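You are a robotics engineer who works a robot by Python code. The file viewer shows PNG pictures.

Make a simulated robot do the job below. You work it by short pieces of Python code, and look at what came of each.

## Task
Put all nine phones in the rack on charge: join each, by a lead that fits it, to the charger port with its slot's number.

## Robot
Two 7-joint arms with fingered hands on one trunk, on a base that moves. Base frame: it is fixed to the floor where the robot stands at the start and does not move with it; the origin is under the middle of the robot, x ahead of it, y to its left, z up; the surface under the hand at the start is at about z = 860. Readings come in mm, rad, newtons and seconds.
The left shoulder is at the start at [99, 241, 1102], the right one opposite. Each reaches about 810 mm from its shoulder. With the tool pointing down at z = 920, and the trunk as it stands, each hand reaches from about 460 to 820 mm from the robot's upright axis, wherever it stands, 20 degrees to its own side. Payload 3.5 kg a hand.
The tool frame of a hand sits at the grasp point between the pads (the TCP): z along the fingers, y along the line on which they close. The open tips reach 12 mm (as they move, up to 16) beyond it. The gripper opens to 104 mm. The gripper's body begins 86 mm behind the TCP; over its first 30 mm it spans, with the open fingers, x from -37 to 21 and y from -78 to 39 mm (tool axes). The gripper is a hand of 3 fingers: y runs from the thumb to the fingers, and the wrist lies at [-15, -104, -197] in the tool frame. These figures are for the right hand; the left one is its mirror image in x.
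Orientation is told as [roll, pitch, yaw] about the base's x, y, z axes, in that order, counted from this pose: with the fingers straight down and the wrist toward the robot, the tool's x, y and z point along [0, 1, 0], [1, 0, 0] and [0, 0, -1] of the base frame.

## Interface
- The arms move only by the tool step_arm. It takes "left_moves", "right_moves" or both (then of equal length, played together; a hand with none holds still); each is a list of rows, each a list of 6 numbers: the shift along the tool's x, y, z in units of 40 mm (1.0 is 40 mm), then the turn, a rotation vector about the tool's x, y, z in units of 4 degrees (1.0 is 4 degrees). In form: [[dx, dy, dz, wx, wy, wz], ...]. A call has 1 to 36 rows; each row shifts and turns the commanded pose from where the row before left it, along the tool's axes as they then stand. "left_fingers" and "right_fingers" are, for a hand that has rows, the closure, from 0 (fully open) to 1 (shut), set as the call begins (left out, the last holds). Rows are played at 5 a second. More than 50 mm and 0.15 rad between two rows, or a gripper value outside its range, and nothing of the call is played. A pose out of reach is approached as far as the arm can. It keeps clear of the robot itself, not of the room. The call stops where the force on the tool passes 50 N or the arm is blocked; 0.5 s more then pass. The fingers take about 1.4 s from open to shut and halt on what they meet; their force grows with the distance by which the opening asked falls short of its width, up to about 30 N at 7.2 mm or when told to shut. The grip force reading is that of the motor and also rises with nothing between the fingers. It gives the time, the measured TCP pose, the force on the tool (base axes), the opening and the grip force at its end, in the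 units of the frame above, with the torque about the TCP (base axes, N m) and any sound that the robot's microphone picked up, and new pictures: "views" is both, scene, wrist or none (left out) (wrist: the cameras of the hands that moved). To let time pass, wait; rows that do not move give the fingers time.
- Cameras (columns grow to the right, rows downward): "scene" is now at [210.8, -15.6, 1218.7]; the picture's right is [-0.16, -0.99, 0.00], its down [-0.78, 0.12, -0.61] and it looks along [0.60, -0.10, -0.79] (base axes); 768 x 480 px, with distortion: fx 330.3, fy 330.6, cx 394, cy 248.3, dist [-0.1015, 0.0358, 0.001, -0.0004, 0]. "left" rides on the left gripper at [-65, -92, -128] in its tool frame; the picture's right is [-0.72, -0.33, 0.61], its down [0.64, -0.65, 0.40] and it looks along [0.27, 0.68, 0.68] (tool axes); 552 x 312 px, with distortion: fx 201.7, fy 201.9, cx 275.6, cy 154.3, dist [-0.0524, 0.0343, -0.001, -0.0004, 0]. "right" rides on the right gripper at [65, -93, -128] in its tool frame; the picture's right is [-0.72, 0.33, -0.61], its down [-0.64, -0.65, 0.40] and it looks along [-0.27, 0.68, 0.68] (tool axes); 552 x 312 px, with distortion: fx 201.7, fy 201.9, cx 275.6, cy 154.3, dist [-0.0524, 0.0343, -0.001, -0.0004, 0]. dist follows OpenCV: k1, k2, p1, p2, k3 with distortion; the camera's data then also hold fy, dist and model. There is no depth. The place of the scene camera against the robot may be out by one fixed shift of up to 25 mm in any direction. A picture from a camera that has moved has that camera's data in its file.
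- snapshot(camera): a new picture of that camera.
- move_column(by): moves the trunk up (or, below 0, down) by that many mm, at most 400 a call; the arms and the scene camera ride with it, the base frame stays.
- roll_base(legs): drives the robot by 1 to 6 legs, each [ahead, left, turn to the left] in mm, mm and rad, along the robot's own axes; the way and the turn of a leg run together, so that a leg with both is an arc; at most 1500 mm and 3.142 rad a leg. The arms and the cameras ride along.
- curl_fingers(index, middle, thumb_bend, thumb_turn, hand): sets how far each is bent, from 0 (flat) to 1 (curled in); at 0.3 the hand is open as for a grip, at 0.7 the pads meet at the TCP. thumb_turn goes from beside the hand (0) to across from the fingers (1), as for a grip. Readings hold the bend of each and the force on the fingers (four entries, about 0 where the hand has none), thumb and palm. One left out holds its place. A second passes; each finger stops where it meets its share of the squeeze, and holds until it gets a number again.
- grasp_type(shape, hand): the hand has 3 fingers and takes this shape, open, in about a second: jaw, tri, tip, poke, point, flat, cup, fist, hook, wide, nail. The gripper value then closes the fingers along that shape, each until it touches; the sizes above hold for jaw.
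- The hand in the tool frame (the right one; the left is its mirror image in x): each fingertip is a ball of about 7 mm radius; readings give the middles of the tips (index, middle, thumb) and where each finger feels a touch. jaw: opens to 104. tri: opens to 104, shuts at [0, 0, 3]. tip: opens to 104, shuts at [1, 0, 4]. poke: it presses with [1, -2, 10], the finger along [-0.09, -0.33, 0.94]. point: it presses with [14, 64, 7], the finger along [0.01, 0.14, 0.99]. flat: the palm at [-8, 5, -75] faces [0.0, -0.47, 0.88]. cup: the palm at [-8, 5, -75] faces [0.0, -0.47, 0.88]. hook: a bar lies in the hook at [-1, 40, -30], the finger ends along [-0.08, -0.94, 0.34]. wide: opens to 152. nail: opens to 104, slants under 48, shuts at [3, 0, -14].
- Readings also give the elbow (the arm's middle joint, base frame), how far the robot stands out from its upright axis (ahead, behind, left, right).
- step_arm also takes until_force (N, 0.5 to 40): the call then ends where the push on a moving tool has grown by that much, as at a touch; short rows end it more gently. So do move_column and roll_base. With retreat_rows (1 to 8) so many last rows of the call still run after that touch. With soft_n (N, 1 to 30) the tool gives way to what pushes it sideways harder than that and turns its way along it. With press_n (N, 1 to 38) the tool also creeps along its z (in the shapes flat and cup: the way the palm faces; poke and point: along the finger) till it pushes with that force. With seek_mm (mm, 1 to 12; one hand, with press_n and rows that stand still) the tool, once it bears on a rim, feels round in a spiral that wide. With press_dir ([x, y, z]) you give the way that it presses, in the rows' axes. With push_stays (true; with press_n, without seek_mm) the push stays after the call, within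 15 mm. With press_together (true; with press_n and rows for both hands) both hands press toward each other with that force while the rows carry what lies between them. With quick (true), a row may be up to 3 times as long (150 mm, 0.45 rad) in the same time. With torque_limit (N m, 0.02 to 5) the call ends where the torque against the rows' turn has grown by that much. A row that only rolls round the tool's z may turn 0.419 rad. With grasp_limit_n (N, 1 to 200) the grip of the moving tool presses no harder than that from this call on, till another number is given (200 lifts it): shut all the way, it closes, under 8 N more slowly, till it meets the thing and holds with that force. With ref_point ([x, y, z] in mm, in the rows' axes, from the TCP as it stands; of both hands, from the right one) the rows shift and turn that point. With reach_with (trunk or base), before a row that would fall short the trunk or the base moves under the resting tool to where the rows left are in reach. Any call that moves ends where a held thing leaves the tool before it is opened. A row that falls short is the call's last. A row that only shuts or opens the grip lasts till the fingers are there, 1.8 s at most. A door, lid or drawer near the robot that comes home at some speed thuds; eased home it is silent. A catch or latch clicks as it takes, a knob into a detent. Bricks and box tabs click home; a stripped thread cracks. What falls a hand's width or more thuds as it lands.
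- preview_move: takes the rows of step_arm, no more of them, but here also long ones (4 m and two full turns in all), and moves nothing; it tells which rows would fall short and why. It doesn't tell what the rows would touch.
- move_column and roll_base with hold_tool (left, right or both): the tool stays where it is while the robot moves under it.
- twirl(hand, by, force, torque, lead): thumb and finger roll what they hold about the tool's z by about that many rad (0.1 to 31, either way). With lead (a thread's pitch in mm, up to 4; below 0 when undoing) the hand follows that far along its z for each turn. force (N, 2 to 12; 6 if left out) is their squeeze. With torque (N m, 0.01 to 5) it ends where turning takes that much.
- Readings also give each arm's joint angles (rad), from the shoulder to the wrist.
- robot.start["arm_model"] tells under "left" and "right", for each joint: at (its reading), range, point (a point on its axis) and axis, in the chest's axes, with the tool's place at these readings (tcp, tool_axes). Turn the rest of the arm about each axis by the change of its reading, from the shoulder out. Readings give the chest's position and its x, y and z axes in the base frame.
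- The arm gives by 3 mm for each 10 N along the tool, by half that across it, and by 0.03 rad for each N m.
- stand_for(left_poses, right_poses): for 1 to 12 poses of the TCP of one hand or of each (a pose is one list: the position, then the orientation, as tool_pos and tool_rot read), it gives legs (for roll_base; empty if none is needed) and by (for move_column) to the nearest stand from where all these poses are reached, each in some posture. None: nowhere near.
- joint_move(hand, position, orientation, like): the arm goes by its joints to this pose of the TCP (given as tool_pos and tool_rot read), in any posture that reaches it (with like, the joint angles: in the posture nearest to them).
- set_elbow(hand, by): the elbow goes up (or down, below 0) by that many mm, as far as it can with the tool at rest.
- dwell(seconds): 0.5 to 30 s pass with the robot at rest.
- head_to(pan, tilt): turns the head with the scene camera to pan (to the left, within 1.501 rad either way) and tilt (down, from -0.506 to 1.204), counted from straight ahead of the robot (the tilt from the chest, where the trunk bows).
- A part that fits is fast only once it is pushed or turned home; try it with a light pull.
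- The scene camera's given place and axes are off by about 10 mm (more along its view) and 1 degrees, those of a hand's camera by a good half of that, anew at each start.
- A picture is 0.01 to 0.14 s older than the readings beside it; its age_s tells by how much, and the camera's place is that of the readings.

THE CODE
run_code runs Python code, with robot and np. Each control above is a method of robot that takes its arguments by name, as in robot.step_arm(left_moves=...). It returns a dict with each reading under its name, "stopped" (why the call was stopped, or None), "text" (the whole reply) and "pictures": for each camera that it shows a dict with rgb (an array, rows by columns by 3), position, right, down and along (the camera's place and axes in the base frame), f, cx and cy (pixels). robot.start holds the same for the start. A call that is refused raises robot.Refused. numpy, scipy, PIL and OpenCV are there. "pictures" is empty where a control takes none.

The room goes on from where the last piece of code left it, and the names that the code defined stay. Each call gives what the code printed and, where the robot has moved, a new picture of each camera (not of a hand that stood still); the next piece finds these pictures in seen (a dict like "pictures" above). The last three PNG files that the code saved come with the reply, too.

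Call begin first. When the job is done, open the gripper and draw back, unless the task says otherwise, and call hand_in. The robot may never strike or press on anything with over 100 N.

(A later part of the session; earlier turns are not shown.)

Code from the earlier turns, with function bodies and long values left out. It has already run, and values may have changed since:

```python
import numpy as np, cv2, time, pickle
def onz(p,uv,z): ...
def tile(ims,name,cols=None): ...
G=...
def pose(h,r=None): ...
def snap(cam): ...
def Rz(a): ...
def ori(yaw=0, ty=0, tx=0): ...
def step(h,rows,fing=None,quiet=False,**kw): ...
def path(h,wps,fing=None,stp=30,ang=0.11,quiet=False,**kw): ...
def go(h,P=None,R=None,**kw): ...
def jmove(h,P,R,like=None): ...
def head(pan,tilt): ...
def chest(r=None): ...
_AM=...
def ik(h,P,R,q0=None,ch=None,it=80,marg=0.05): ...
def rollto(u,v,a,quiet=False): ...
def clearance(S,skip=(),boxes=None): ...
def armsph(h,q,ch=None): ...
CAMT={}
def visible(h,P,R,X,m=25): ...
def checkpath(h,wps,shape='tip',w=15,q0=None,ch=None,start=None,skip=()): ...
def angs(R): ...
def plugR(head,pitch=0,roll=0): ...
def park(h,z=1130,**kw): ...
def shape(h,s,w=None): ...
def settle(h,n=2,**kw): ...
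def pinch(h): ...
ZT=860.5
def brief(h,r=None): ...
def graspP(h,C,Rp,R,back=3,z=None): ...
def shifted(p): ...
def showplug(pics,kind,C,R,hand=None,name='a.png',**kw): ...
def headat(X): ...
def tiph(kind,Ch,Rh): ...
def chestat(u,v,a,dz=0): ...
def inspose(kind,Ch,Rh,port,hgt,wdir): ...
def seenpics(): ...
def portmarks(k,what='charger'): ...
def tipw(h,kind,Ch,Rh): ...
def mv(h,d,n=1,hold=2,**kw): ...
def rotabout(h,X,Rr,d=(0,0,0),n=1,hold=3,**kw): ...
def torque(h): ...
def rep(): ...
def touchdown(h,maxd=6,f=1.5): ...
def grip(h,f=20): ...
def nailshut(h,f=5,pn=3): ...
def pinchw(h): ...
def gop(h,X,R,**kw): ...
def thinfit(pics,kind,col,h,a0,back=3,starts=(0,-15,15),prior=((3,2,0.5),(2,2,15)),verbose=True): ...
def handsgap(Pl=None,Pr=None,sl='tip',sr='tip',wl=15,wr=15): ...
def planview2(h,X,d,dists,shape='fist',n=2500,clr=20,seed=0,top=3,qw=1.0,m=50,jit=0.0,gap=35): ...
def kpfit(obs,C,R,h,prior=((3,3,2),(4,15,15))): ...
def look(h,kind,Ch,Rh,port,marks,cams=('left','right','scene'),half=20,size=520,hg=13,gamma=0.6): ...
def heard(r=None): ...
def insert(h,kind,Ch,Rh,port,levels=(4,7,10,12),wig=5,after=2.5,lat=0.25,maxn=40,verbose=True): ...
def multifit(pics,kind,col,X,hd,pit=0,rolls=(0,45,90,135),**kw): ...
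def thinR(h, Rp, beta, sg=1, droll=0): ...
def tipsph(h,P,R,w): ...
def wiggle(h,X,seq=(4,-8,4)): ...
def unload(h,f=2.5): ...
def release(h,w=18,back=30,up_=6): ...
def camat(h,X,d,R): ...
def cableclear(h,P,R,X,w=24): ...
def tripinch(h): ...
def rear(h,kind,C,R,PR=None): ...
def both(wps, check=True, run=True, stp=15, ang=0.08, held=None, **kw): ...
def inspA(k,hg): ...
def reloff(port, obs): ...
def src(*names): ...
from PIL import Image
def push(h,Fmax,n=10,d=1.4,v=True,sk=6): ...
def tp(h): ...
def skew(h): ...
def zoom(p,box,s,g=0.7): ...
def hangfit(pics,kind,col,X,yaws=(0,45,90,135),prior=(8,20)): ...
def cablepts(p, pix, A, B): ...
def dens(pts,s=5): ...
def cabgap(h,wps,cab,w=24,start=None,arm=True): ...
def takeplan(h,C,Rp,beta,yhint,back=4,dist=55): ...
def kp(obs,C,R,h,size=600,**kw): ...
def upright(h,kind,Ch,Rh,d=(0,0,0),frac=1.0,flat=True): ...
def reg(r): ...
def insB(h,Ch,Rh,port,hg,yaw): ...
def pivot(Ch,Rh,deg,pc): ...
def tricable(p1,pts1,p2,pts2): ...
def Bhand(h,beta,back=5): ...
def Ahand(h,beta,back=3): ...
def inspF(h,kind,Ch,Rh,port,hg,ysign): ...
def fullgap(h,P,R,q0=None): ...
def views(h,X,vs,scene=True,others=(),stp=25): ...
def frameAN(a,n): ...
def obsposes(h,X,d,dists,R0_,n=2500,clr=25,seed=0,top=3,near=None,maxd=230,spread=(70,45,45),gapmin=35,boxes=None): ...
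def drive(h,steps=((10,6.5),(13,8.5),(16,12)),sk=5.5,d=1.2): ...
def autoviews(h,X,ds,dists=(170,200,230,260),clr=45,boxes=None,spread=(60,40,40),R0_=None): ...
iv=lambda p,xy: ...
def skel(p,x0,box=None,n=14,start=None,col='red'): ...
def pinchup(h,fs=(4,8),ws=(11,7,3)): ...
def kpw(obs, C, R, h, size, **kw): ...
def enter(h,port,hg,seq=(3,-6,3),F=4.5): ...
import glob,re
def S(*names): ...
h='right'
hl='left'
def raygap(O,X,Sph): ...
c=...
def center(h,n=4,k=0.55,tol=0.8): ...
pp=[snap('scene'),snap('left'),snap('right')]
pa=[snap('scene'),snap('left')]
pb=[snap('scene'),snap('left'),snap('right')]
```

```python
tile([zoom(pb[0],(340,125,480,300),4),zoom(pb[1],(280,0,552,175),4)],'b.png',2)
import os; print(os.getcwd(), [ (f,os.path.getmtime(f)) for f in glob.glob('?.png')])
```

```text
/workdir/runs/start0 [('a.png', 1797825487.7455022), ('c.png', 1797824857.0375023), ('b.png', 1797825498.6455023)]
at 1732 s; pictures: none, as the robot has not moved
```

View /workdir/runs/start0/b.png

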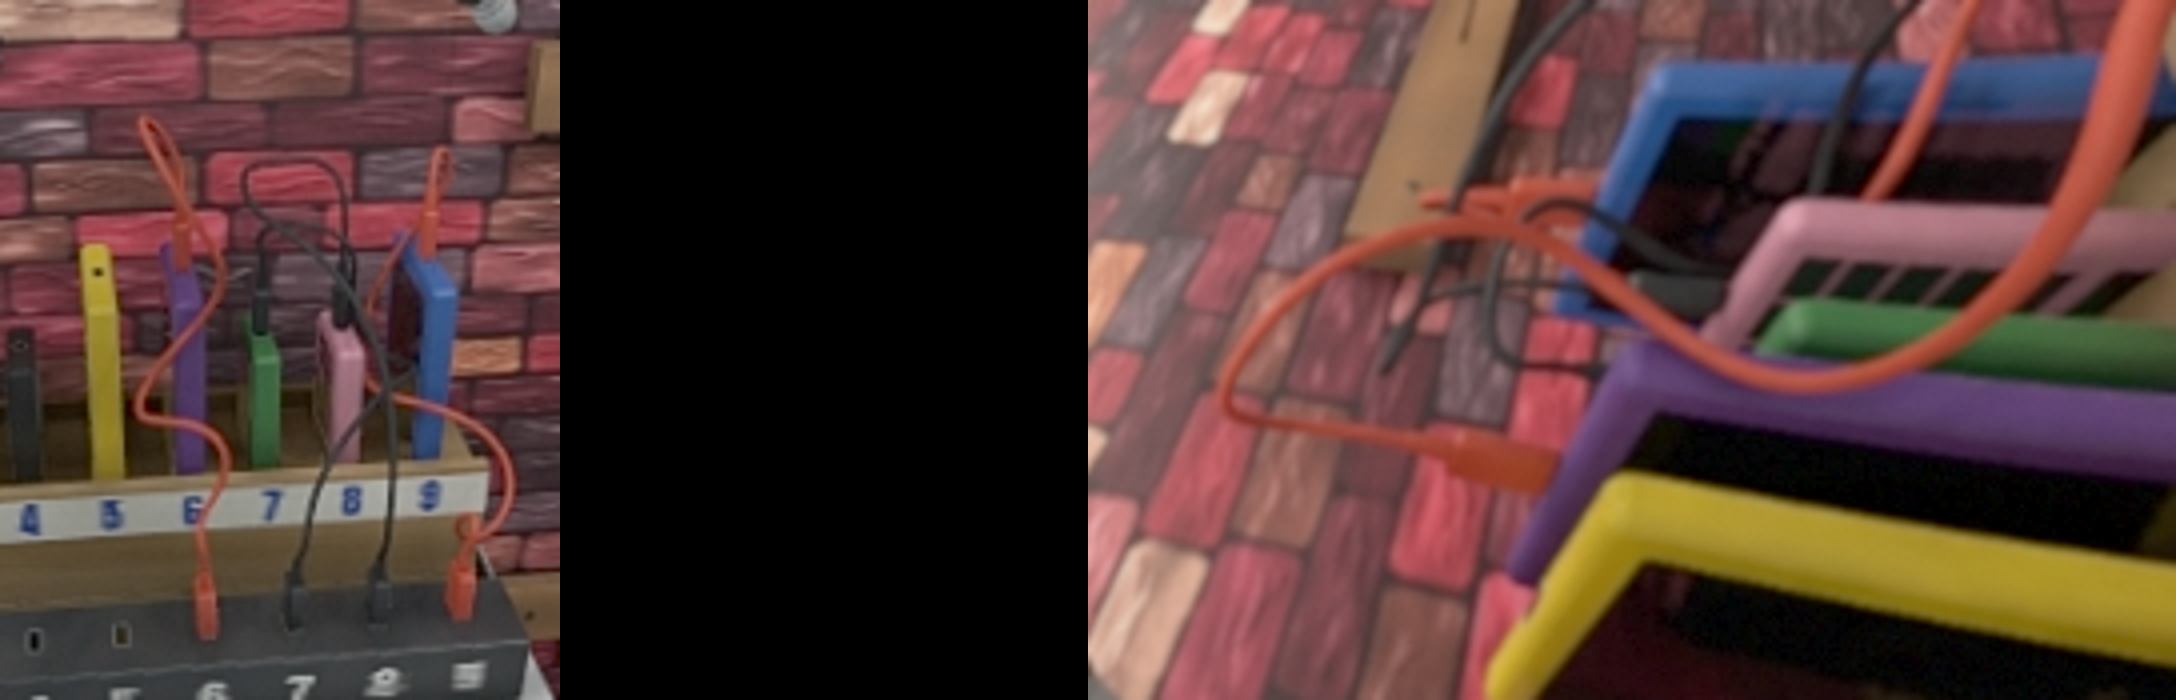

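```python
sc=[(183,222),(178,180),(160,135),(145,118),(143,135),(165,175),(195,215),(220,260),(212,305),(175,345),(145,390),(143,415),(200,428),(226,460),(210,510),(203,570)]
lf=[(1440,452),(1300,428),(1235,408),(1228,380),(1270,305),(1360,245),(1470,220),(1570,250),(1680,335),(1800,382),(1930,350),(2050,250),(2140,60)]
cab6=tricable(pb[1],[(280+(x-1088)/4,y/4) for x,y in lf],pb[0],[(340+x/4,125+y/4) for x,y in sc]); print(cab6.round(0))
print(brief(hl),angs(pose(hl)[1]),pose(hl)[1].T.round(2))
```

```text
[[ 812. -340. 1048.    0.]
 [ 795. -322. 1081.    0.]
 [ 789. -318. 1096.    0.]
 [ 780. -318. 1098.    0.]
 [ 761. -321. 1091.    0.]
 [ 751. -330. 1076.    0.]
 [ 751. -342. 1057.    0.]
 [ 756. -345. 1037.    0.]
 [ 766. -337. 1014.    0.]
 [ 761. -322.  997.    0.]
 [ 746. -313.  990.    0.]
 [ 731. -313.  989.    0.]
 [ 720. -334.  988.    0.]]
t1732 l P[ 814.6 -233.1 1097. ] F[0.7 0.9 0.5] w18.4 ff(0.0, 0.0, 0.0) [-36.15  34.66 -55.87] [[ 0.49  0.66  0.57]
 [ 0.18 -0.71  0.68]
 [ 0.86 -0.23 -0.46]]
at 1732 s; pictures: none, as the robot has not moved
```

```python
step(hl,[[0]*6],fing=1-6/103.,grasp_limit_n=4,quiet=True)
R=ori(-70,15,0)
wps=[((780,-270,1100),R),((780,-290,1082),R)]; print(checkpath(hl,wps+[((782,-372,1070),R)]))
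path(hl,wps,stp=15,until_force=3)
path(hl,[((781,-345,1080),R),((782,-378,1068),R)],stp=6,until_force=2.0)
pa=snap('scene'); pr=snap('right')
path(hl,[((781,-360,1100),R),((760,-290,1130),R)],stp=10,until_force=2.5)
pb=[snap('scene'),snap('right')]
tile([zoom(pa,(340,105,480,300),3.4),zoom(pb[0],(340,105,480,300),3.4),zoom(pb[1],(90,60,310,250),3.4)],'a.png',3)
```

```text
{'hand': (43.1, 'phones', 28), 'arm': (80.4, 'phones', 13), 'err': np.float64(477.2), 'jump': np.float64(1.48), 'q': array([ 1.87, -0.38, -2.47,  0.05, -0.22,  1.56,  2.17])}
t1736 l P[ 787.5 -263.5 1098.7] F[ 0.3 -0.8  0.2] w5.9 ff(0.1, 0.0, 0.0) | left hand out of reach, approached as far as the arm can: row 8 (row 8: joint 3 at its end (1 is at the shoulder); short by 5.0 mm and 0.105 rad) err 32.2 mm 13.1 deg
t1736 l P[ 785.7 -266.7 1097. ] F[ 0.6 -0.6  0.3] w5.9 ff(0.0, 0.0, 0.0) | left hand out of reach, approached as far as the arm can: row 1 (row 1: joint 3 at its end (1 is at the shoulder); short by 3.0 mm and 0.017 rad) err 115.1 mm 13.1 deg
t1737 l P[ 784.2 -268.2 1098. ] F[-0.1  0.2  0.7] w5.9 ff(0.1, 0.0, 0.0) | left hand out of reach, approached as far as the arm can: row 1 (row 1: joint 3 at its end (1 is at the shoulder); short by 7.0 mm and 0.017 rad) err 45.7 mm 12.6 deg
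at 1737 s; pictures: scene, left
```

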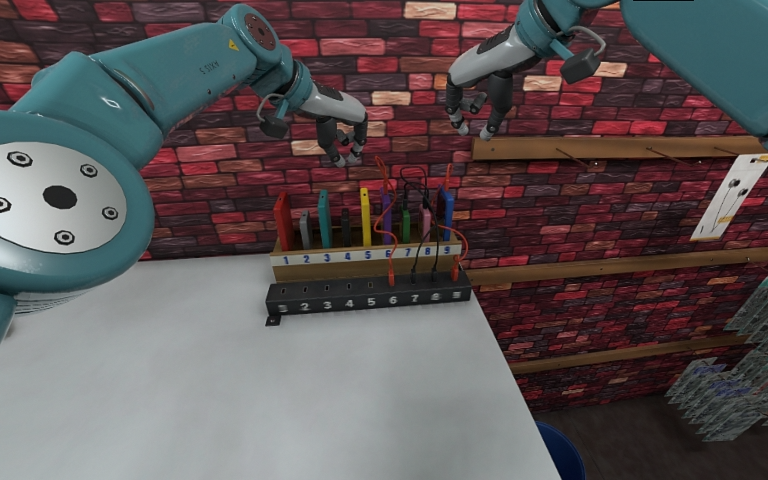

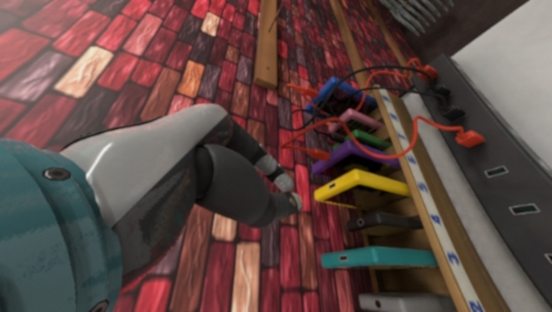

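```python
def spath(h,wps,hand=8,**kw):
    c=checkpath(h,wps); assert c['err']<5 and c['hand'][0]>hand and c['arm'][0]>15,c
    return path(h,wps,**kw)
R=ori(-60,42,-8)
wps=[((775,-265,1100),R),((780,-288,1082),R),((781,-345,1080),R),((782,-378,1068),R)]; c=checkpath(hl,wps); print(c); assert c['err']<5
spath(hl,wps[:2],stp=15,until_force=3)
spath(hl,wps[2:],stp=6,until_force=2.0)
pa=snap('scene'); pr=snap('right')
spath(hl,[((778,-358,1100),R),((760,-290,1130),R)],stp=10,until_force=2.5)
pb=[snap('scene'),snap('right')]
tile([zoom(pa,(320,105,480,300),3),zoom(pb[0],(320,105,480,300),3),zoom(pb[1],(90,60,290,250),3)],'a.png',3)
```

```text
{'hand': (40.8, 'phones', 28), 'arm': (168.6, 'wall', 13), 'err': np.float64(72.1), 'jump': np.float64(0.57), 'q': array([ 1.98, -0.38, -1.57,  0.05, -1.32,  0.75,  2.12])}
Traceback (most recent call last):
  File "code273", line 5, in <module>
    wps=[((775,-265,1100),R),((780,-288,1082),R),((781,-345,1080),R),((782,-378,1068),R)]; c=checkpath(hl,wps); print(c); assert c['err']<5
                                                                                                                                 ^^^^^^^^^^
AssertionError
at 1737 s; pictures: none, as the robot has not moved
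```

```python
for a in ((-50,50,-20),(-45,45,-35),(-60,55,-25),(-40,40,-45),(-55,45,-40),(-65,50,-30)):
    R=ori(*a); wps=[((775,-265,1100),R),((780,-288,1082),R),((781,-345,1080),R),((782,-375,1070),R)]; c=checkpath(hl,wps); print(a,c['hand'],c['err'],c['q'].round(1),R[:,2].round(2))
```

```text
(-50, 50, -20) (38.9, 'phones', 36) 100.5 [ 1.9 -0.4 -1.6  0.1 -1.3  0.6  2.1] [ 0.77  0.2  -0.6 ]
(-45, 45, -35) (33.6, 'phones', 36) 117.9 [ 1.9 -0.4 -1.6  0.1 -1.   0.4  1.9] [ 0.82  0.   -0.58]
(-60, 55, -25) (37.0, 'phones', 36) 110.1 [ 1.9 -0.4 -2.5  0.1  0.1  0.5  1.5] [ 0.85  0.01 -0.52]
(-40, 40, -45) (29.5, 'phones', 36) 126.3 [ 1.9 -0.4 -2.5  0.1  0.4  0.3  1.5] [ 0.83 -0.11 -0.54]
(-55, 45, -40) (31.8, 'phones', 36) 101.0 [ 1.9 -0.4 -2.3  0.1  0.2  0.5  1.3] [ 0.81 -0.22 -0.54]
(-65, 50, -30) (35.4, 'phones', 36) 90.5 [ 1.9 -0.4 -2.3  0.1  0.1  0.6  1.3] [ 0.81 -0.17 -0.56]
at 1737 s; pictures: none, as the robot has not moved
```

```python
c=checkpath(hl,[((680,-170,1120),ori(-50,15,0))]); print(c['hand'],c['err'])
path(hl,[((680,-170,1120),ori(-50,15,0))],stp=20,until_force=4)
park(hl); print(brief(hl),angs(pose(hl)[1]))
for a in ((25,-15,-15),(35,-20,-20),(20,-10,-30)):
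    R=ori(*a); wps=[((720,-275,1150),R),((780,-278,1100),R),((781,-285,1082),R),((781,-345,1080),R),((782,-375,1070),R)]; c=checkpath(h,wps); print(a,c['hand'],c['err'],c['q'].round(1),R[:,2].round(2),cabgap(h,wps[:3],cab6[:,:3],w=6))
```

```text
(77.6, 'phones', 36) 87.6
t1743 l P[ 680.3 -171.5 1121.4] F[ 0.4 -0.5 -1.3] w5.9 ff(0.0, 0.0, 0.0) err 2.1 mm 0.2 deg
park? {'hand': (129.8, 'phones', 28), 'arm': (235.5, 'table', 0), 'err': np.float64(197.0), 'jump': np.float64(0.12), 'q': array([ 2.95,  0.96, -2.55,  1.68, -0.77,  1.16,  2.98])}
t1745 l P[ 592.1 -102.9 1124.3] F[-0.7 -0.1  0.2] w5.9 ff(0.0, 0.0, 0.0) | left hand out of reach, approached as far as the arm can: row 4 (row 4: joint 1, 3, 7 at its end (1 is at the shoulder); short by 8.0 mm and 0.017 rad) [-41.52  10.08  -0.47]
(25, -15, -15) (43.3, 'phones', 36) 0.4 [ 1.9  0.3 -1.4  1.1  1.1 -1.1  0.3] [ 0.34 -0.12 -0.93] [(63.9, 46), (26.7, 47), (19.2, 36)]
(35, -20, -20) (40.5, 'phones', 36) 0.3 [ 1.9  0.4 -1.3  1.2  1.1 -0.9  0.1] [ 0.46 -0.07 -0.88] [(64.9, 46), (24.5, 36), (14.9, 36)]
(20, -10, -30) (36.2, 'phones', 36) 0.3 [ 1.8  0.5 -1.3  1.4  0.8 -0.9  0.6] [ 0.52  0.03 -0.85] [(65.5, 46), (27.9, 36), (19.9, 35)]
at 1745 s; pictures: scene, left
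```

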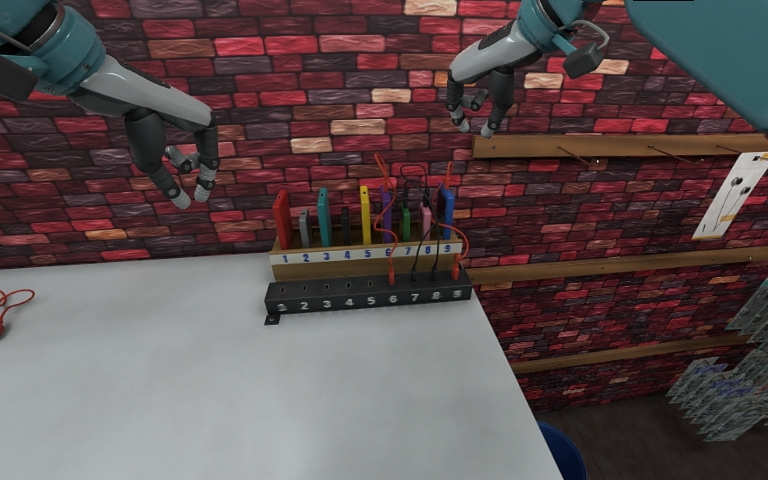

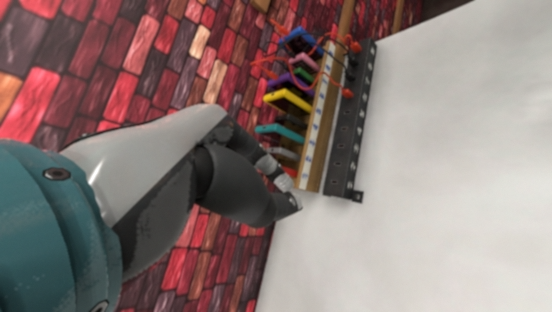

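```python
print(G.r['left_joint angles'],G.r['left_elbow'] if 'left_elbow' in G.r else None)
P=np.array([500,-20,1140.]); R=ori(-30,10,-10)
q,e=ik(hl,P,R,np.array([1.5,0.7,-1.4,1.6,0.5,-0.5,0.3])); print(q.round(2),e)
jmove(hl,P,R,like=q); print(G.r['left_joint angles'])
```

```text
[2.957, 0.496, -2.548, 1.723, -0.735, 0.702, 3.016] [277.4, 23.6, 1354.6]
[ 2.12  1.21 -1.14  2.17  1.59 -1.44  0.43] 0.06568809200377308
t1748 l P[ 500.4  -20.2 1138.9] F[-0.4 -0.1  0.5] w5.8 ff(0.1, 0.0, 0.0)
[2.091, 1.197, -1.096, 2.161, 1.592, -1.459, 0.429]
at 1748 s; pictures: scene, left
```

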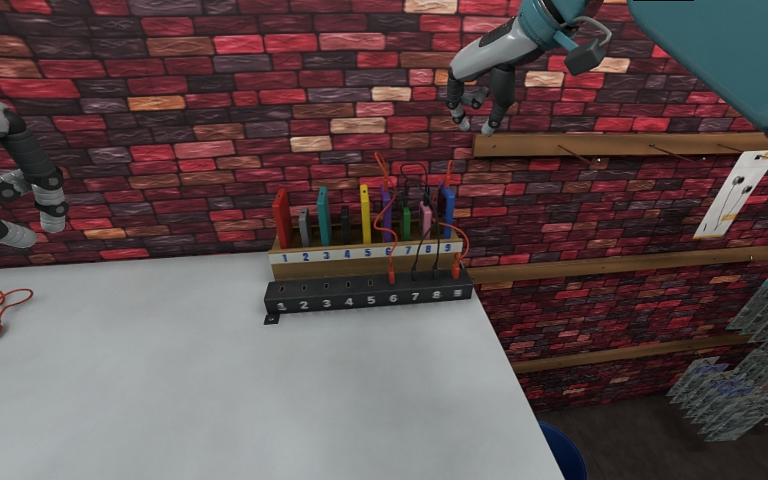

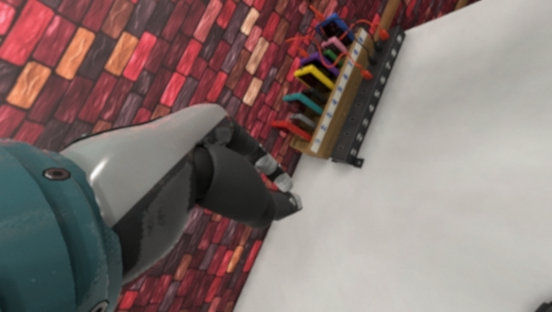

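```python
step(h,[[0]*6],fing=1-6/103.,grasp_limit_n=4,quiet=True)
R=ori(25,-15,-15)
spath(h,[((720,-275,1150),R),((782,-278,1100),R),((784,-288,1082),R)],stp=18,until_force=3)
spath(h,[((784,-345,1080),R),((784,-375,1070),R)],stp=6,until_force=2.0)
pa=snap('scene')
spath(h,[((780,-360,1100),R),((750,-320,1150),R)],stp=10,until_force=2.5)
pb=[snap('scene'),snap('left')]
tile([zoom(pa,(320,105,480,300),3),zoom(pb[0],(320,105,480,300),3),zoom(pb[1],(260,0,420,190),3)],'a.png',3)
```

```text
t1761 r P[ 784.  -287.4 1081.1] F[ 0.2  0.3 -0.7] w6.4 ff(0.1, 0.0, 0.0) err 1.1 mm 0.4 deg
t1765 r P[ 782.8 -373.  1071.8] F[ 0.1  0.8 -0.1] w6.4 ff(0.0, 0.0, 0.1) err 2.9 mm 0.2 deg
t1769 r P[ 751.  -321.2 1148.8] F[0.3 1.  0.8] w6.4 ff(0.0, 0.1, 0.0) err 2.0 mm 0.2 deg
at 1769 s; pictures: scene, right, a.png
```

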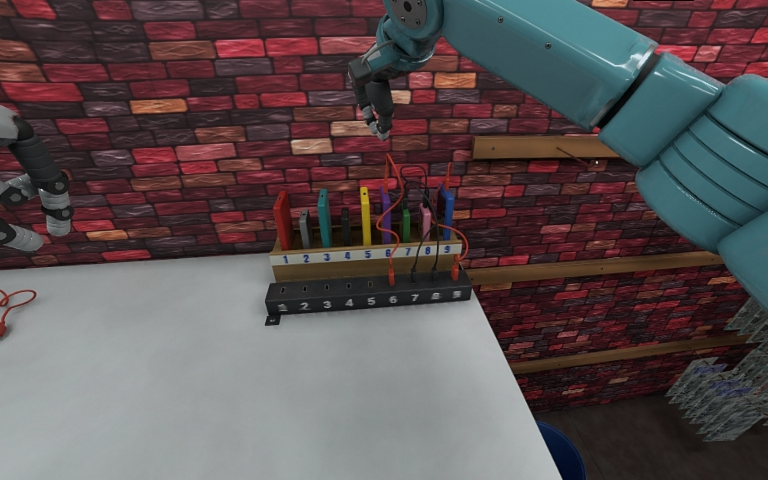

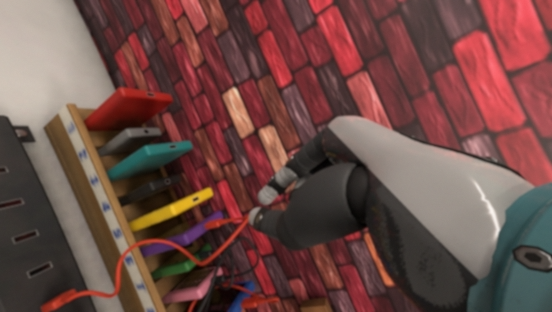

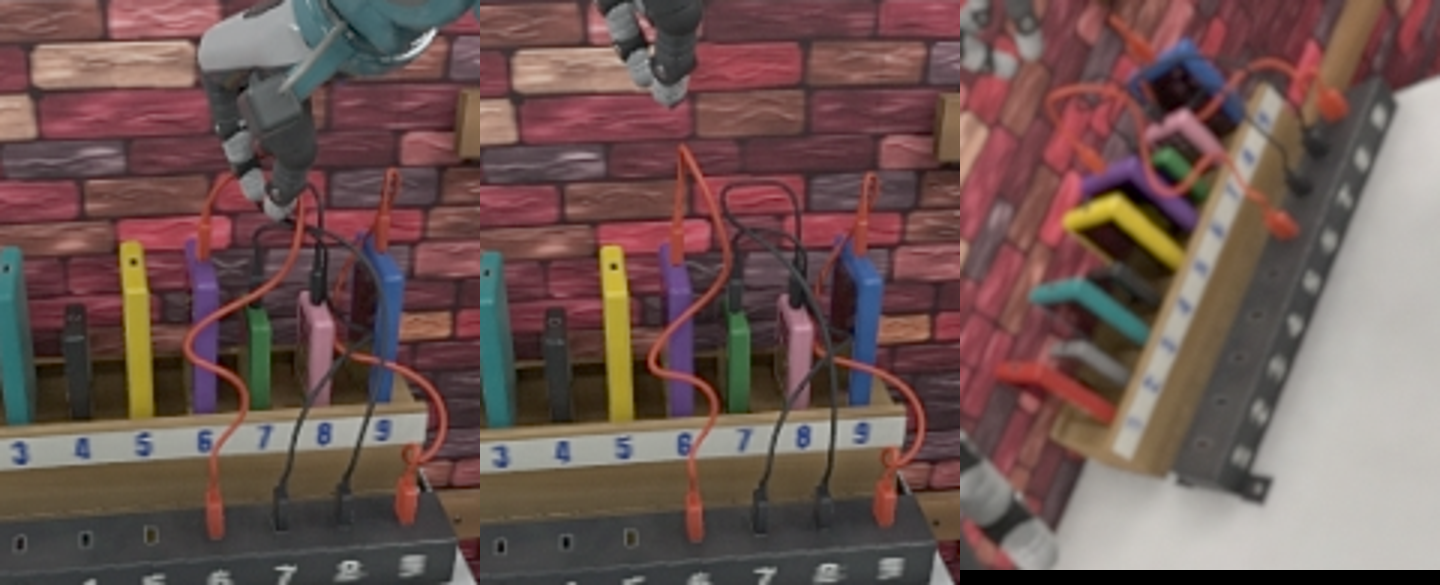

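```python
spath(h,[((784,-305,1110),R),((786,-312,1082),R)],stp=18,until_force=3)
spath(h,[((786,-355,1076),R),((787,-392,1062),R)],stp=7,until_force=2.0)
pa=snap('scene')
spath(h,[((783,-378,1095),R),((750,-340,1150),R)],stp=12,until_force=2.5)
spath(h,[((600,-450,1150),ori(25,-5,-10))],stp=30)
pb=snap('scene')
tile([zoom(pa,(320,105,480,300),3),zoom(pb,(320,105,480,300),3)],'a.png',2)
headat((480,250,860))
```

```text
t1773 r P[ 787.2 -311.4 1083.2] F[-0.4  0.1 -0.4] w6.4 ff(0.0, 0.0, 0.0) err 1.8 mm 0.2 deg
t1777 r P[ 787.5 -391.8 1061.3] F[-0.1  0.7  0.1] w6.5 ff(0.0, 0.0, 0.0) err 0.9 mm 0.3 deg
t1782 r P[ 748.7 -340.4 1150.3] F[0.5 0.4 0.6] w3.7 ff(0.0, 0.1, 0.1) err 1.4 mm 0.1 deg
t1784 r P[ 598.3 -449.5 1149.4] F[-0.3 -0.2  0.3] w3.7 ff(0.0, 0.0, 0.0) err 1.9 mm 0.2 deg
at 1786 s; pictures: scene, right, a.png
```

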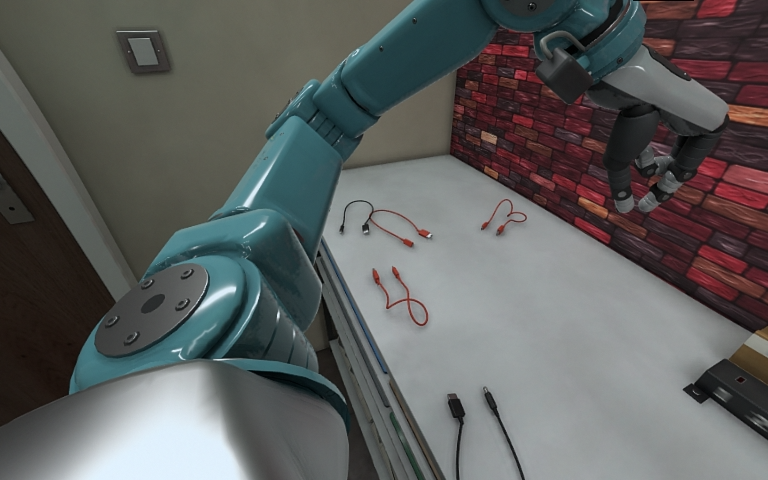

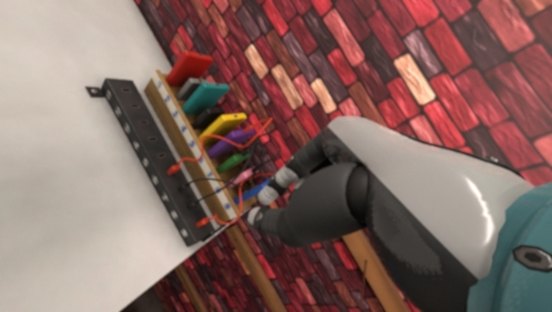

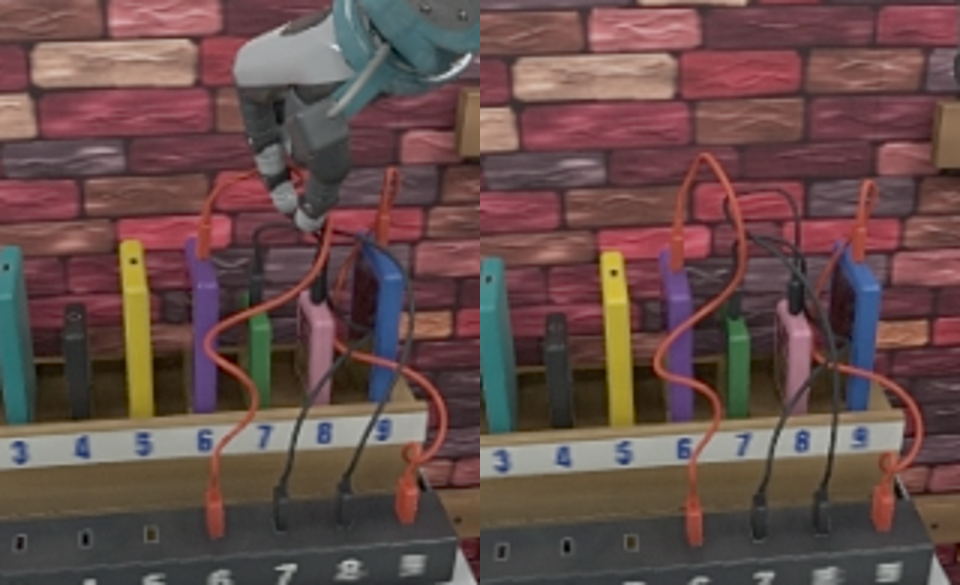

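```python
B=np.array([p['base'] for p in G.pics]); ub=[]
for b in B:
    if not ub or np.abs(b-ub[-1]).max()>5 : ub.append(b)
print(np.array(ub).round(1).tolist())
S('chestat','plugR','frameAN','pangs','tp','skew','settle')
p=G.pics[-1] if G.pics[-1]['cam']=='scene' else snap('scene')
print(onz(p,(376,277),868),onz(p,(396,272),866))
```

```text
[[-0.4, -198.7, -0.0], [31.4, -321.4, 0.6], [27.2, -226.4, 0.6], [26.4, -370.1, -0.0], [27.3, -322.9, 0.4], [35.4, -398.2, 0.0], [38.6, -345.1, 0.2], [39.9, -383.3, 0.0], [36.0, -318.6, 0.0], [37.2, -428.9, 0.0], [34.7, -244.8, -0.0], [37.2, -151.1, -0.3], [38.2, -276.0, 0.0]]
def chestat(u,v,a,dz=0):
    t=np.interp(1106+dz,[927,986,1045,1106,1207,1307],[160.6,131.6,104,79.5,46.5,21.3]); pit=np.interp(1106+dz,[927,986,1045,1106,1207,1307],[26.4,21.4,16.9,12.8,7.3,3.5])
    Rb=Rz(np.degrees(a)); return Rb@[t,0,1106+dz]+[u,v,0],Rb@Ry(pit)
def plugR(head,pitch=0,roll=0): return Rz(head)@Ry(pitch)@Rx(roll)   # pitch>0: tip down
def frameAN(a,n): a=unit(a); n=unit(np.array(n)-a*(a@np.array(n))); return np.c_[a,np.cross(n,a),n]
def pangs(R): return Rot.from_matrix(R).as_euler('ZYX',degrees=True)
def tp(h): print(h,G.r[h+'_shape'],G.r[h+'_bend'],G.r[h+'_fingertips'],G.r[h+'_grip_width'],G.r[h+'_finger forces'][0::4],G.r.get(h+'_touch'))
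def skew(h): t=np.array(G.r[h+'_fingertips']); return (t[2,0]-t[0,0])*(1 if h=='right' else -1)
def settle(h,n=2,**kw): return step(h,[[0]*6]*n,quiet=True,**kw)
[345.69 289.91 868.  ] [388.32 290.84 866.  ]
at 1786 s; pictures: none, as the robot has not moved
```

```python
Rp=plugR(88,0,90); C=np.array([346,292,868.])
for sg in (1,-1):
    R=thinR('right',Rp,43,sg); print(sg,R.T.round(2),angs(R).round(0))
sg=1 if thinR('right',Rp,43,1)[2,0]>0 else -1
R=thinR('right',Rp,43,sg); P=C-R@[0,0,3.5]+[0,0,2]
print(R.T.round(2),P+R@[-15,-104,-197],P+R@CAMT['right'][0])
q0=np.array([1.2,0.6,-1.2,1.5,0.8,-0.6,0.])
for u,v,a in ((20,-60,1.1),(20,-100,1.0),(20,-40,0.9),(20,-120,1.2),(20,0,0.8),(0,-100,0.8)):
  for dz in (0,):
    ch=chestat(u,v,a,dz); q,e=ik('right',P,R,q0,ch); print(u,v,a,dz,q.round(2),round(e,1),clearance(armsph('right',q,ch)))
print(_AM['right']['rng'].round(2).tolist()); print([l for l in G.r['text'].split('\n') if 'stands' in l])
```

```text
1 [[ 0.02  0.68  0.73]
 [ 1.   -0.03  0.  ]
 [ 0.03  0.73 -0.68]] [-2. 47. -0.]
-1 [[ 0.02  0.68 -0.73]
 [-1.    0.03 -0.  ]
 [ 0.03  0.73  0.68]] [ -2. -47. 180.]
[[ 0.02  0.68  0.73]
 [ 1.   -0.03  0.  ]
 [ 0.03  0.73 -0.68]] [236.59 138.86 995.77] [ 258.72  238.   1011.95]
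20 -60 1.1 0 [ 0.24  0.04 -0.68  2.46 -0.8  -1.74  1.67] 0.9 (-46.4, 'table', 5)
20 -100 1.0 0 [ 0.38 -0.08 -0.72  2.23 -0.75 -1.68  1.68] 0.0 (-38.4, 'table', 5)
20 -40 0.9 0 [ 0.31 -0.02 -0.83  2.36 -0.75 -1.71  1.67] 0.0 (-38.9, 'table', 5)
20 -120 1.2 0 [ 0.32 -0.01 -0.56  2.35 -0.78 -1.72  1.68] 0.0 (-44.0, 'table', 5)
20 0 0.8 0 [ 0.29  0.02 -0.91  2.42 -0.73 -1.72  1.66] 0.0 (-36.3, 'table', 6)
0 -100 0.8 0 [ 0.49 -0.16 -0.8   2.05 -0.64 -1.6   1.68] 0.3 (-19.7, 'table', 6)
[[-1.15, 2.97], [-0.4, 2.57], [-2.57, 2.57], [0.03, 2.51], [-2.86, 2.86], [-2.01, 2.01], [-3.0, 3.0]]
['stands out: [603.0, 240.0, 584.0, 511.0]']
at 1786 s; pictures: none, as the robot has not moved
```

```python
spath(h,[((480,-500,1150),ori(20,-5,-10))],stp=30)
rollto(20,-150,0.7)
p1=head(1.5,0.7); p1=snap('scene'); p2=head(-1.5,0.7); p2=snap('scene')
tile([Image.fromarray(p1['rgb']),Image.fromarray(p2['rgb'])],'a.png')
print([l for l in G.r['text'].split('\n') if 'stands' in l],brief(h),brief(hl))
```

```text
t1787 r P[ 481.6 -501.3 1150. ] F[ 0.1 -0.2 -0.5] w3.7 ff(0.1, 0.0, 0.0) err 2.0 mm 0.3 deg
base [  16.07 -145.84    0.68] None
['stands out: [503.0, 240.0, 583.0, 566.0]'] t1795 r P[ 504.6  -39.3 1149.8] F[ 0.3 -0.2  0. ] w3.7 ff(0.0, 0.0, 0.0) t1795 l P[ 217.   343.5 1140. ] F[0.3 0.9 0.2] w5.8 ff(0.0, 0.1, 0.0)
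at 1795 s; pictures: scene, right, left, a.png
```

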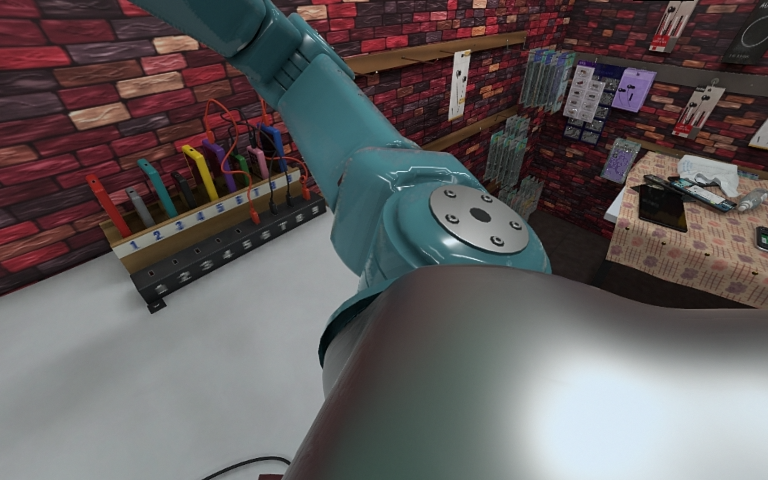

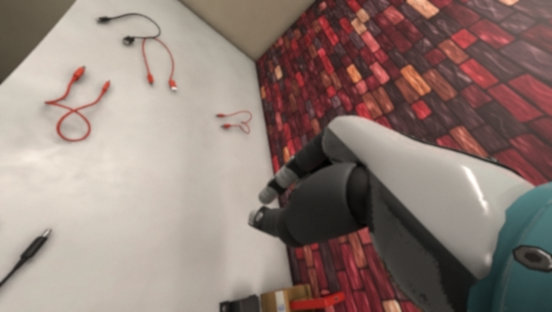

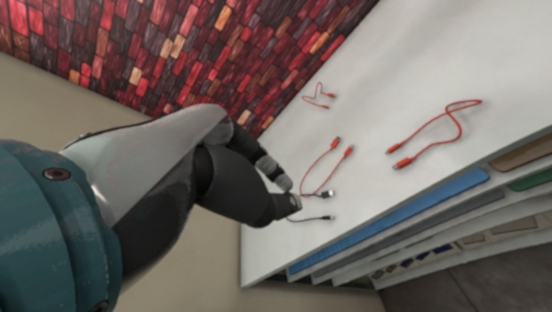

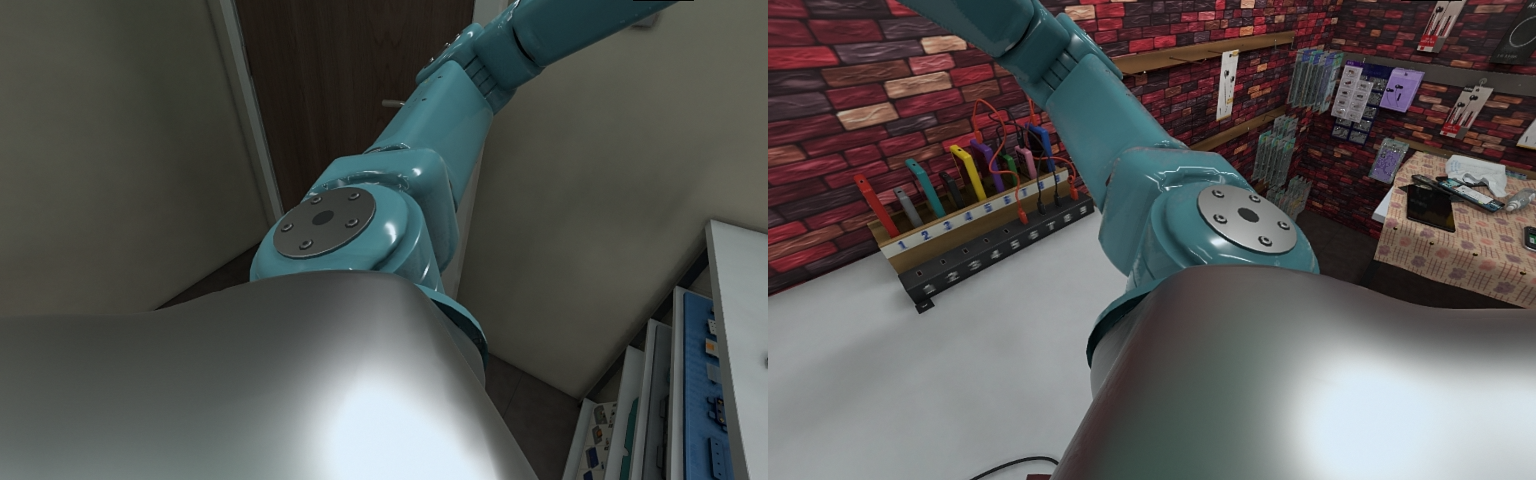

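```python
print('back wall foot',onz(p1,(160,307),0),onz(p1,(250,248),0),'left wall foot',onz(p1,(495,352),0),onz(p1,(580,398),0))
rng=np.random.default_rng(0)
def stands(h,poses,cands,n=12):
    out=[]
    for u,v,a,dz in cands:
        ch=chestat(u,v,a,dz); best=None; m=_AM[h]['rng']
        for k in range(n):
            q=np.array([1.4,0.6,-1.2,1.5,0.5,-0.6,0.])+rng.normal(size=7)*[.5,.4,.5,.3,1,.6,.8]; sc=1e9; q1=None
            for P_,R_ in poses:
                q,e=ik(h,P_,R_,q,ch); q1=q if q1 is None else q1
                sc=min(sc,-100 if e>2 else min(clearance(armsph(h,q,ch))[0]/100,np.minimum(q-m[:,0],m[:,1]-q).min()))
            if best is None or sc>best[0]: best=(round(float(sc),2),q1.round(2))
        print((u,v,a,dz),best); out.append(best)
    return out
_=stands('right',[(P,R),(P+[0,0,120],R)],[(-150,50,0.4,0),(-200,150,0.2,0),(-150,0,0.5,100),(-100,-50,0.6,100),(-220,250,0,0),(16,-146,0.68,100),(-200,100,0.3,100)])
```

```text
back wall foot [-1515.27   160.54     0.  ] [-1521.48   720.88     0.  ] left wall foot [-54.48 899.54   0.  ] [311.84 893.13   0.  ]
(-150, 50, 0.4, 0) (0.41, array([ 1.33,  0.45, -1.45,  2.04,  0.22, -1.33,  2.33]))
(-200, 150, 0.2, 0) (0.49, array([ 1.16,  0.48, -1.2 ,  1.96,  0.34, -1.1 ,  1.93]))
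(-150, 0, 0.5, 100) (0.65, array([ 0.94,  0.34, -1.3 ,  1.66, -0.03, -1.09,  2.25]))
(-100, -50, 0.6, 100) (0.51, array([ 1.02,  0.29, -1.45,  1.67, -0.05, -1.26,  2.45]))
(-220, 250, 0, 0) (0.59, array([ 0.88,  0.3 , -0.78,  1.86,  0.53, -1.09,  1.29]))
(16, -146, 0.68, 100) (0.3, array([ 0.91, -0.08, -1.39,  1.42, -0.22, -1.42,  2.43]))
(-200, 100, 0.3, 100) (0.69, array([ 0.9 ,  0.38, -1.2 ,  1.62,  0.12, -0.86,  1.97]))
at 1795 s; pictures: none, as the robot has not moved
```

```python
reg(robot.roll_base(legs=[[0.,0.,-0.38]])); rollto(-200,120,0.3)
reg(robot.move_column(by=80.)); print(chest()[0],brief(h),brief(hl))
C0=np.array([346,291,868.]); headat(C0)
Rg=thinR('right',plugR(88,0,90),43,1); Pg=C0-Rg@[0,0,3.5]+[0,0,2]
wps=[(Pg+[0,-30,130],Rg)]; print(checkpath(h,wps),fullgap(h,*wps[0]))
```

```text
base [-197.73  125.28    0.3 ] None
[-124.08  143.75 1116.1 ] t1800 r P[ 292.6   38.3 1171.2] F[-0.7 -0.5  0.9] w3.7 ff(0.0, 0.0, 0.0) | right hand out of reach, approached as far as the arm can: row 1 t1800 l P[ 169.2  502.2 1160.4] F[-0.2 -0.7  0.2] w5.8 ff(0.0, 0.0, 0.0) | right hand out of reach, approached as far as the arm can: row 1
{'hand': (141.5, 'table', 28), 'arm': (139.9, 'table', 6), 'err': np.float64(0.0), 'jump': np.float64(0.12), 'q': array([ 1.48,  0.65, -1.18,  2.14,  0.65, -1.29,  2.05])} (256.0, np.float64(0.1))
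at 1802 s; pictures: scene, right, left
```

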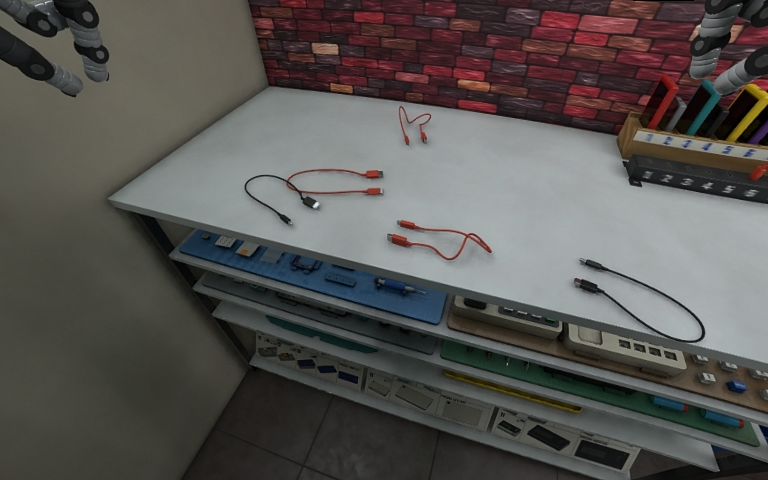

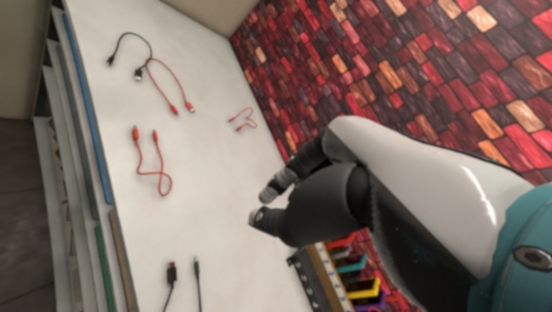

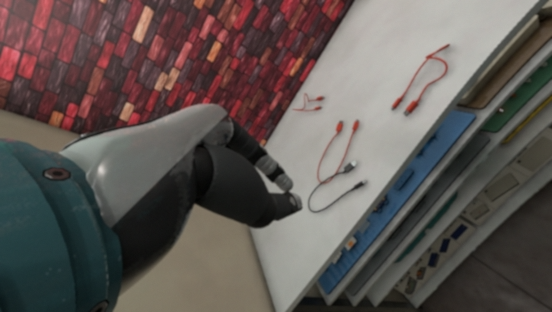

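```python
spath(h,wps,stp=30); reg(robot.move_column(by=50.)); print(chest()[0],brief(h))
shape(h,'tip',22)
pp=[]
for d,R in (((30,-25,75),Rg),((-25,-50,45),Rg),((10,-70,50),Rz(-35)@Rg)):
    spath(h,[(Pg+d,R)],stp=25,quiet=True); settle(h,3); pp.append(snap(h)); print(visible(h,*pose(h),C0))
pp.append(snap('scene')); pp.append(snap('left'))
C,Rp=multifit(pp,'A','red',C0,88,0,rolls=(90,),fixz=ZT)
showplug(pp,'A',C,Rp,None,half=25,size=450)
```

```text
t1805 r P[ 346.6  258.9 1000.8] F[0.1 0.2 0.1] w3.7 ff(0.0, 0.0, 0.0) err 1.8 mm 0.0 deg
[-139.08  140.19 1164.5 ] t1806 r P[ 348.2  257.6 1051.3] F[-0.5  0.6 -1. ] w3.7 ff(0.1, 0.0, 0.1)
True
False
True
fit A [344.8 288.1 869.6] angs [83.6 -4.  82.7] cost 185.4 sh [ 0.1  0.4  0.9 -0.3 -0.   0.6  0.3 -0.9 -0.6  0.7]
at 1818 s; pictures: scene, right, left, a.png
```

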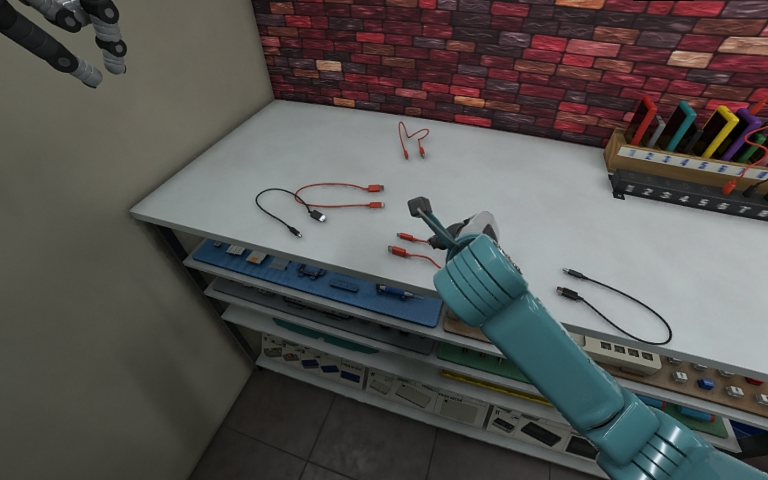

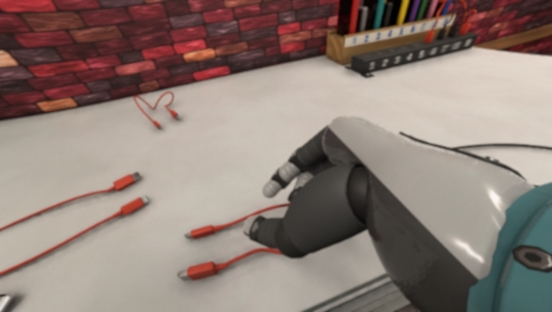

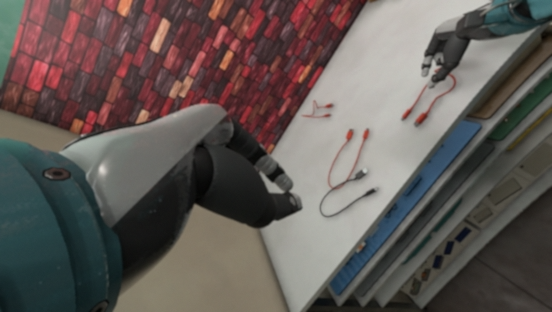

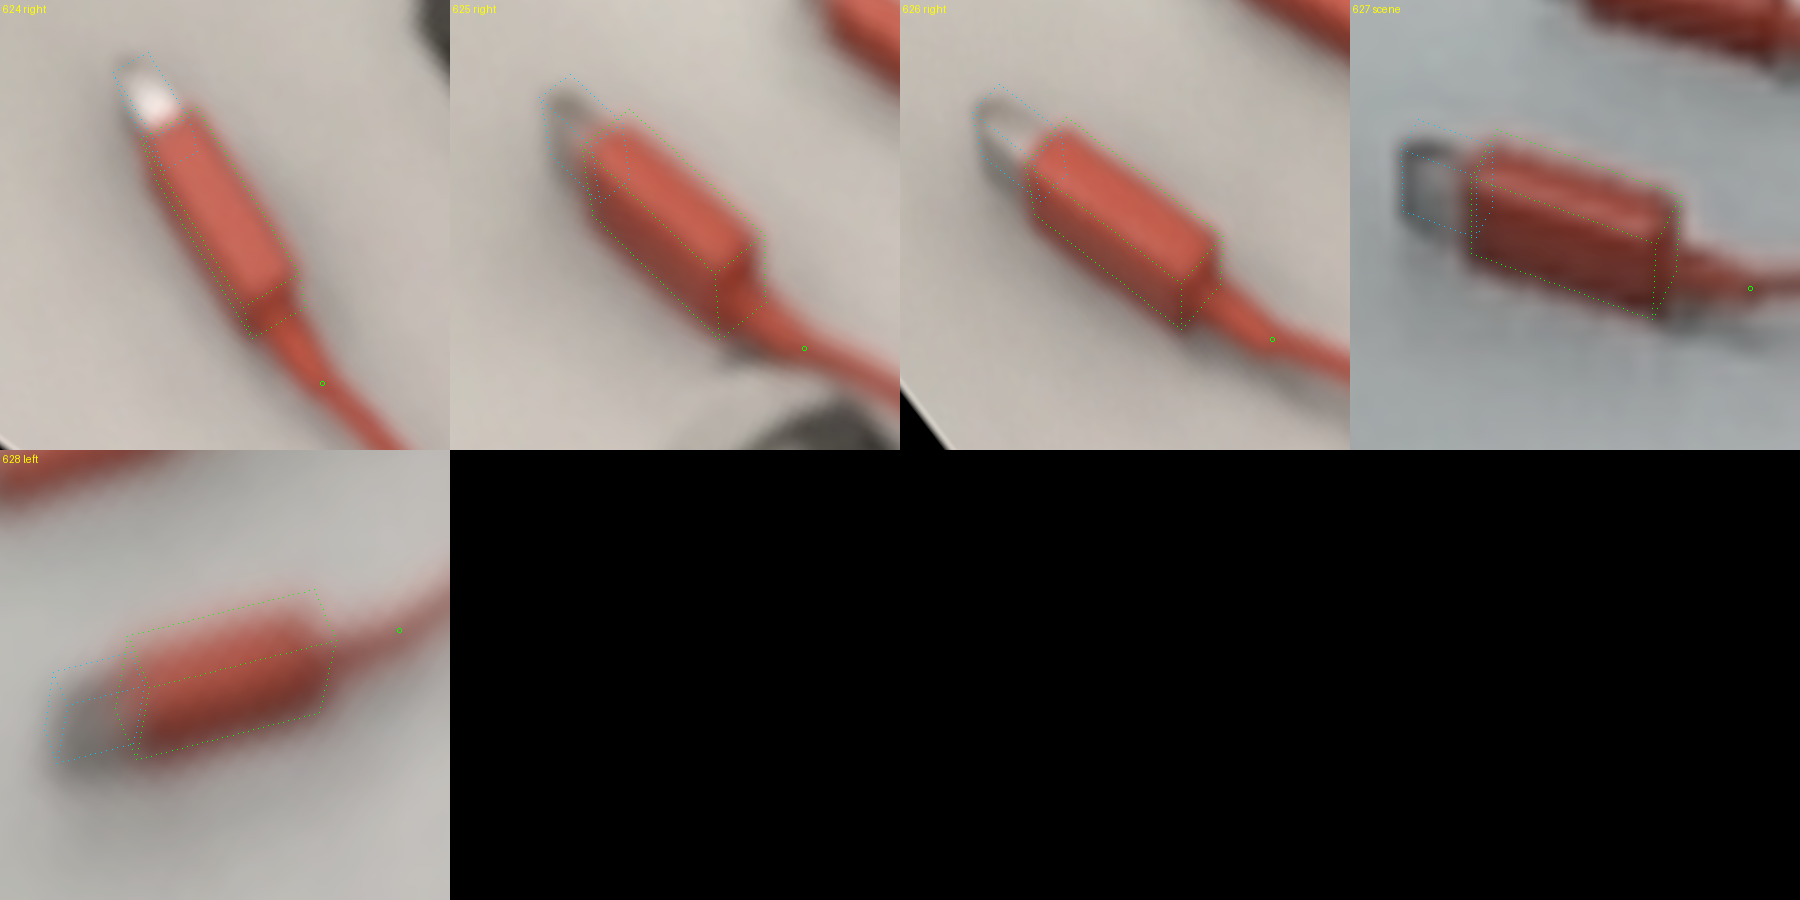

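```python
Rp_=plugR(83.6,-3,87); Rg=thinR(h,Rp_,41,1); print(angs(Rg),pinch(h),Rg.T.round(2))
Pg=graspP(h,C,Rp_,Rg,back=3,z=870.3); print(Pg,clearance(tipsph(h,Pg,Rg,20)))
shape(h,'tip',20)
path(h,[(Pg+[0,-12,35],Rg)],stp=20,quiet=True)
path(h,[(Pg+[0,-2,8],Rg)],stp=8,until_force=2.5); settle(h,2)
mv(h,Pg+[0,0,1]-pose(h)[0],n=3,hold=3,until_force=2.5); print(brief(h),pose(h)[0]-Pg); tp(h)
def tipsw(h): P,R=pose(h); return P+np.array(G.r[h+'_fingertips'])@R.T
print('tips in plug frame',((tipsw(h)[[0,2]]-C)@Rp).round(1),tipsw(h)[[0,2],2])
pp=[snap(h),snap('scene'),snap('left')]; G.shift={}
showplug(pp,'A',C,Rp,None,half=28,size=600,marks=tipsw(h)[[0,2]])
```

```text
[-2.73 51.9  -4.86] [-0.65 -0.2   3.55] [[ 0.03  0.62  0.79]
 [ 0.99 -0.11  0.05]
 [ 0.12  0.78 -0.61]]
[344.22 282.7  873.  ] (0.8, 'table', 47)
t1822 r P[343.8 280.5 880.3] F[ 0.1  0.5 -0.7] w17.2 ff(0.0, 0.0, 0.2) err 0.9 mm 0.5 deg
t1824 r P[344.4 284.  873.4] F[ 0.1 -0.1  0.8] w17.2 ff(0.1, 0.0, 0.0) [0.15 1.26 0.4 ]
right tip [0.62, 0.93, 0.63, 1.0] [[-0.2, 16.8, 3.5], [-8.5, -4.3, -47.4], [-0.2, -18.7, 3.2]] 17.2 [0.1, 0.0] None
tips in plug frame [[ -1.4   0.5  17.2]
 [ -1.6   3.  -18.2]] [872.11 870.13]
at 1824 s; pictures: scene, right, a.png
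```

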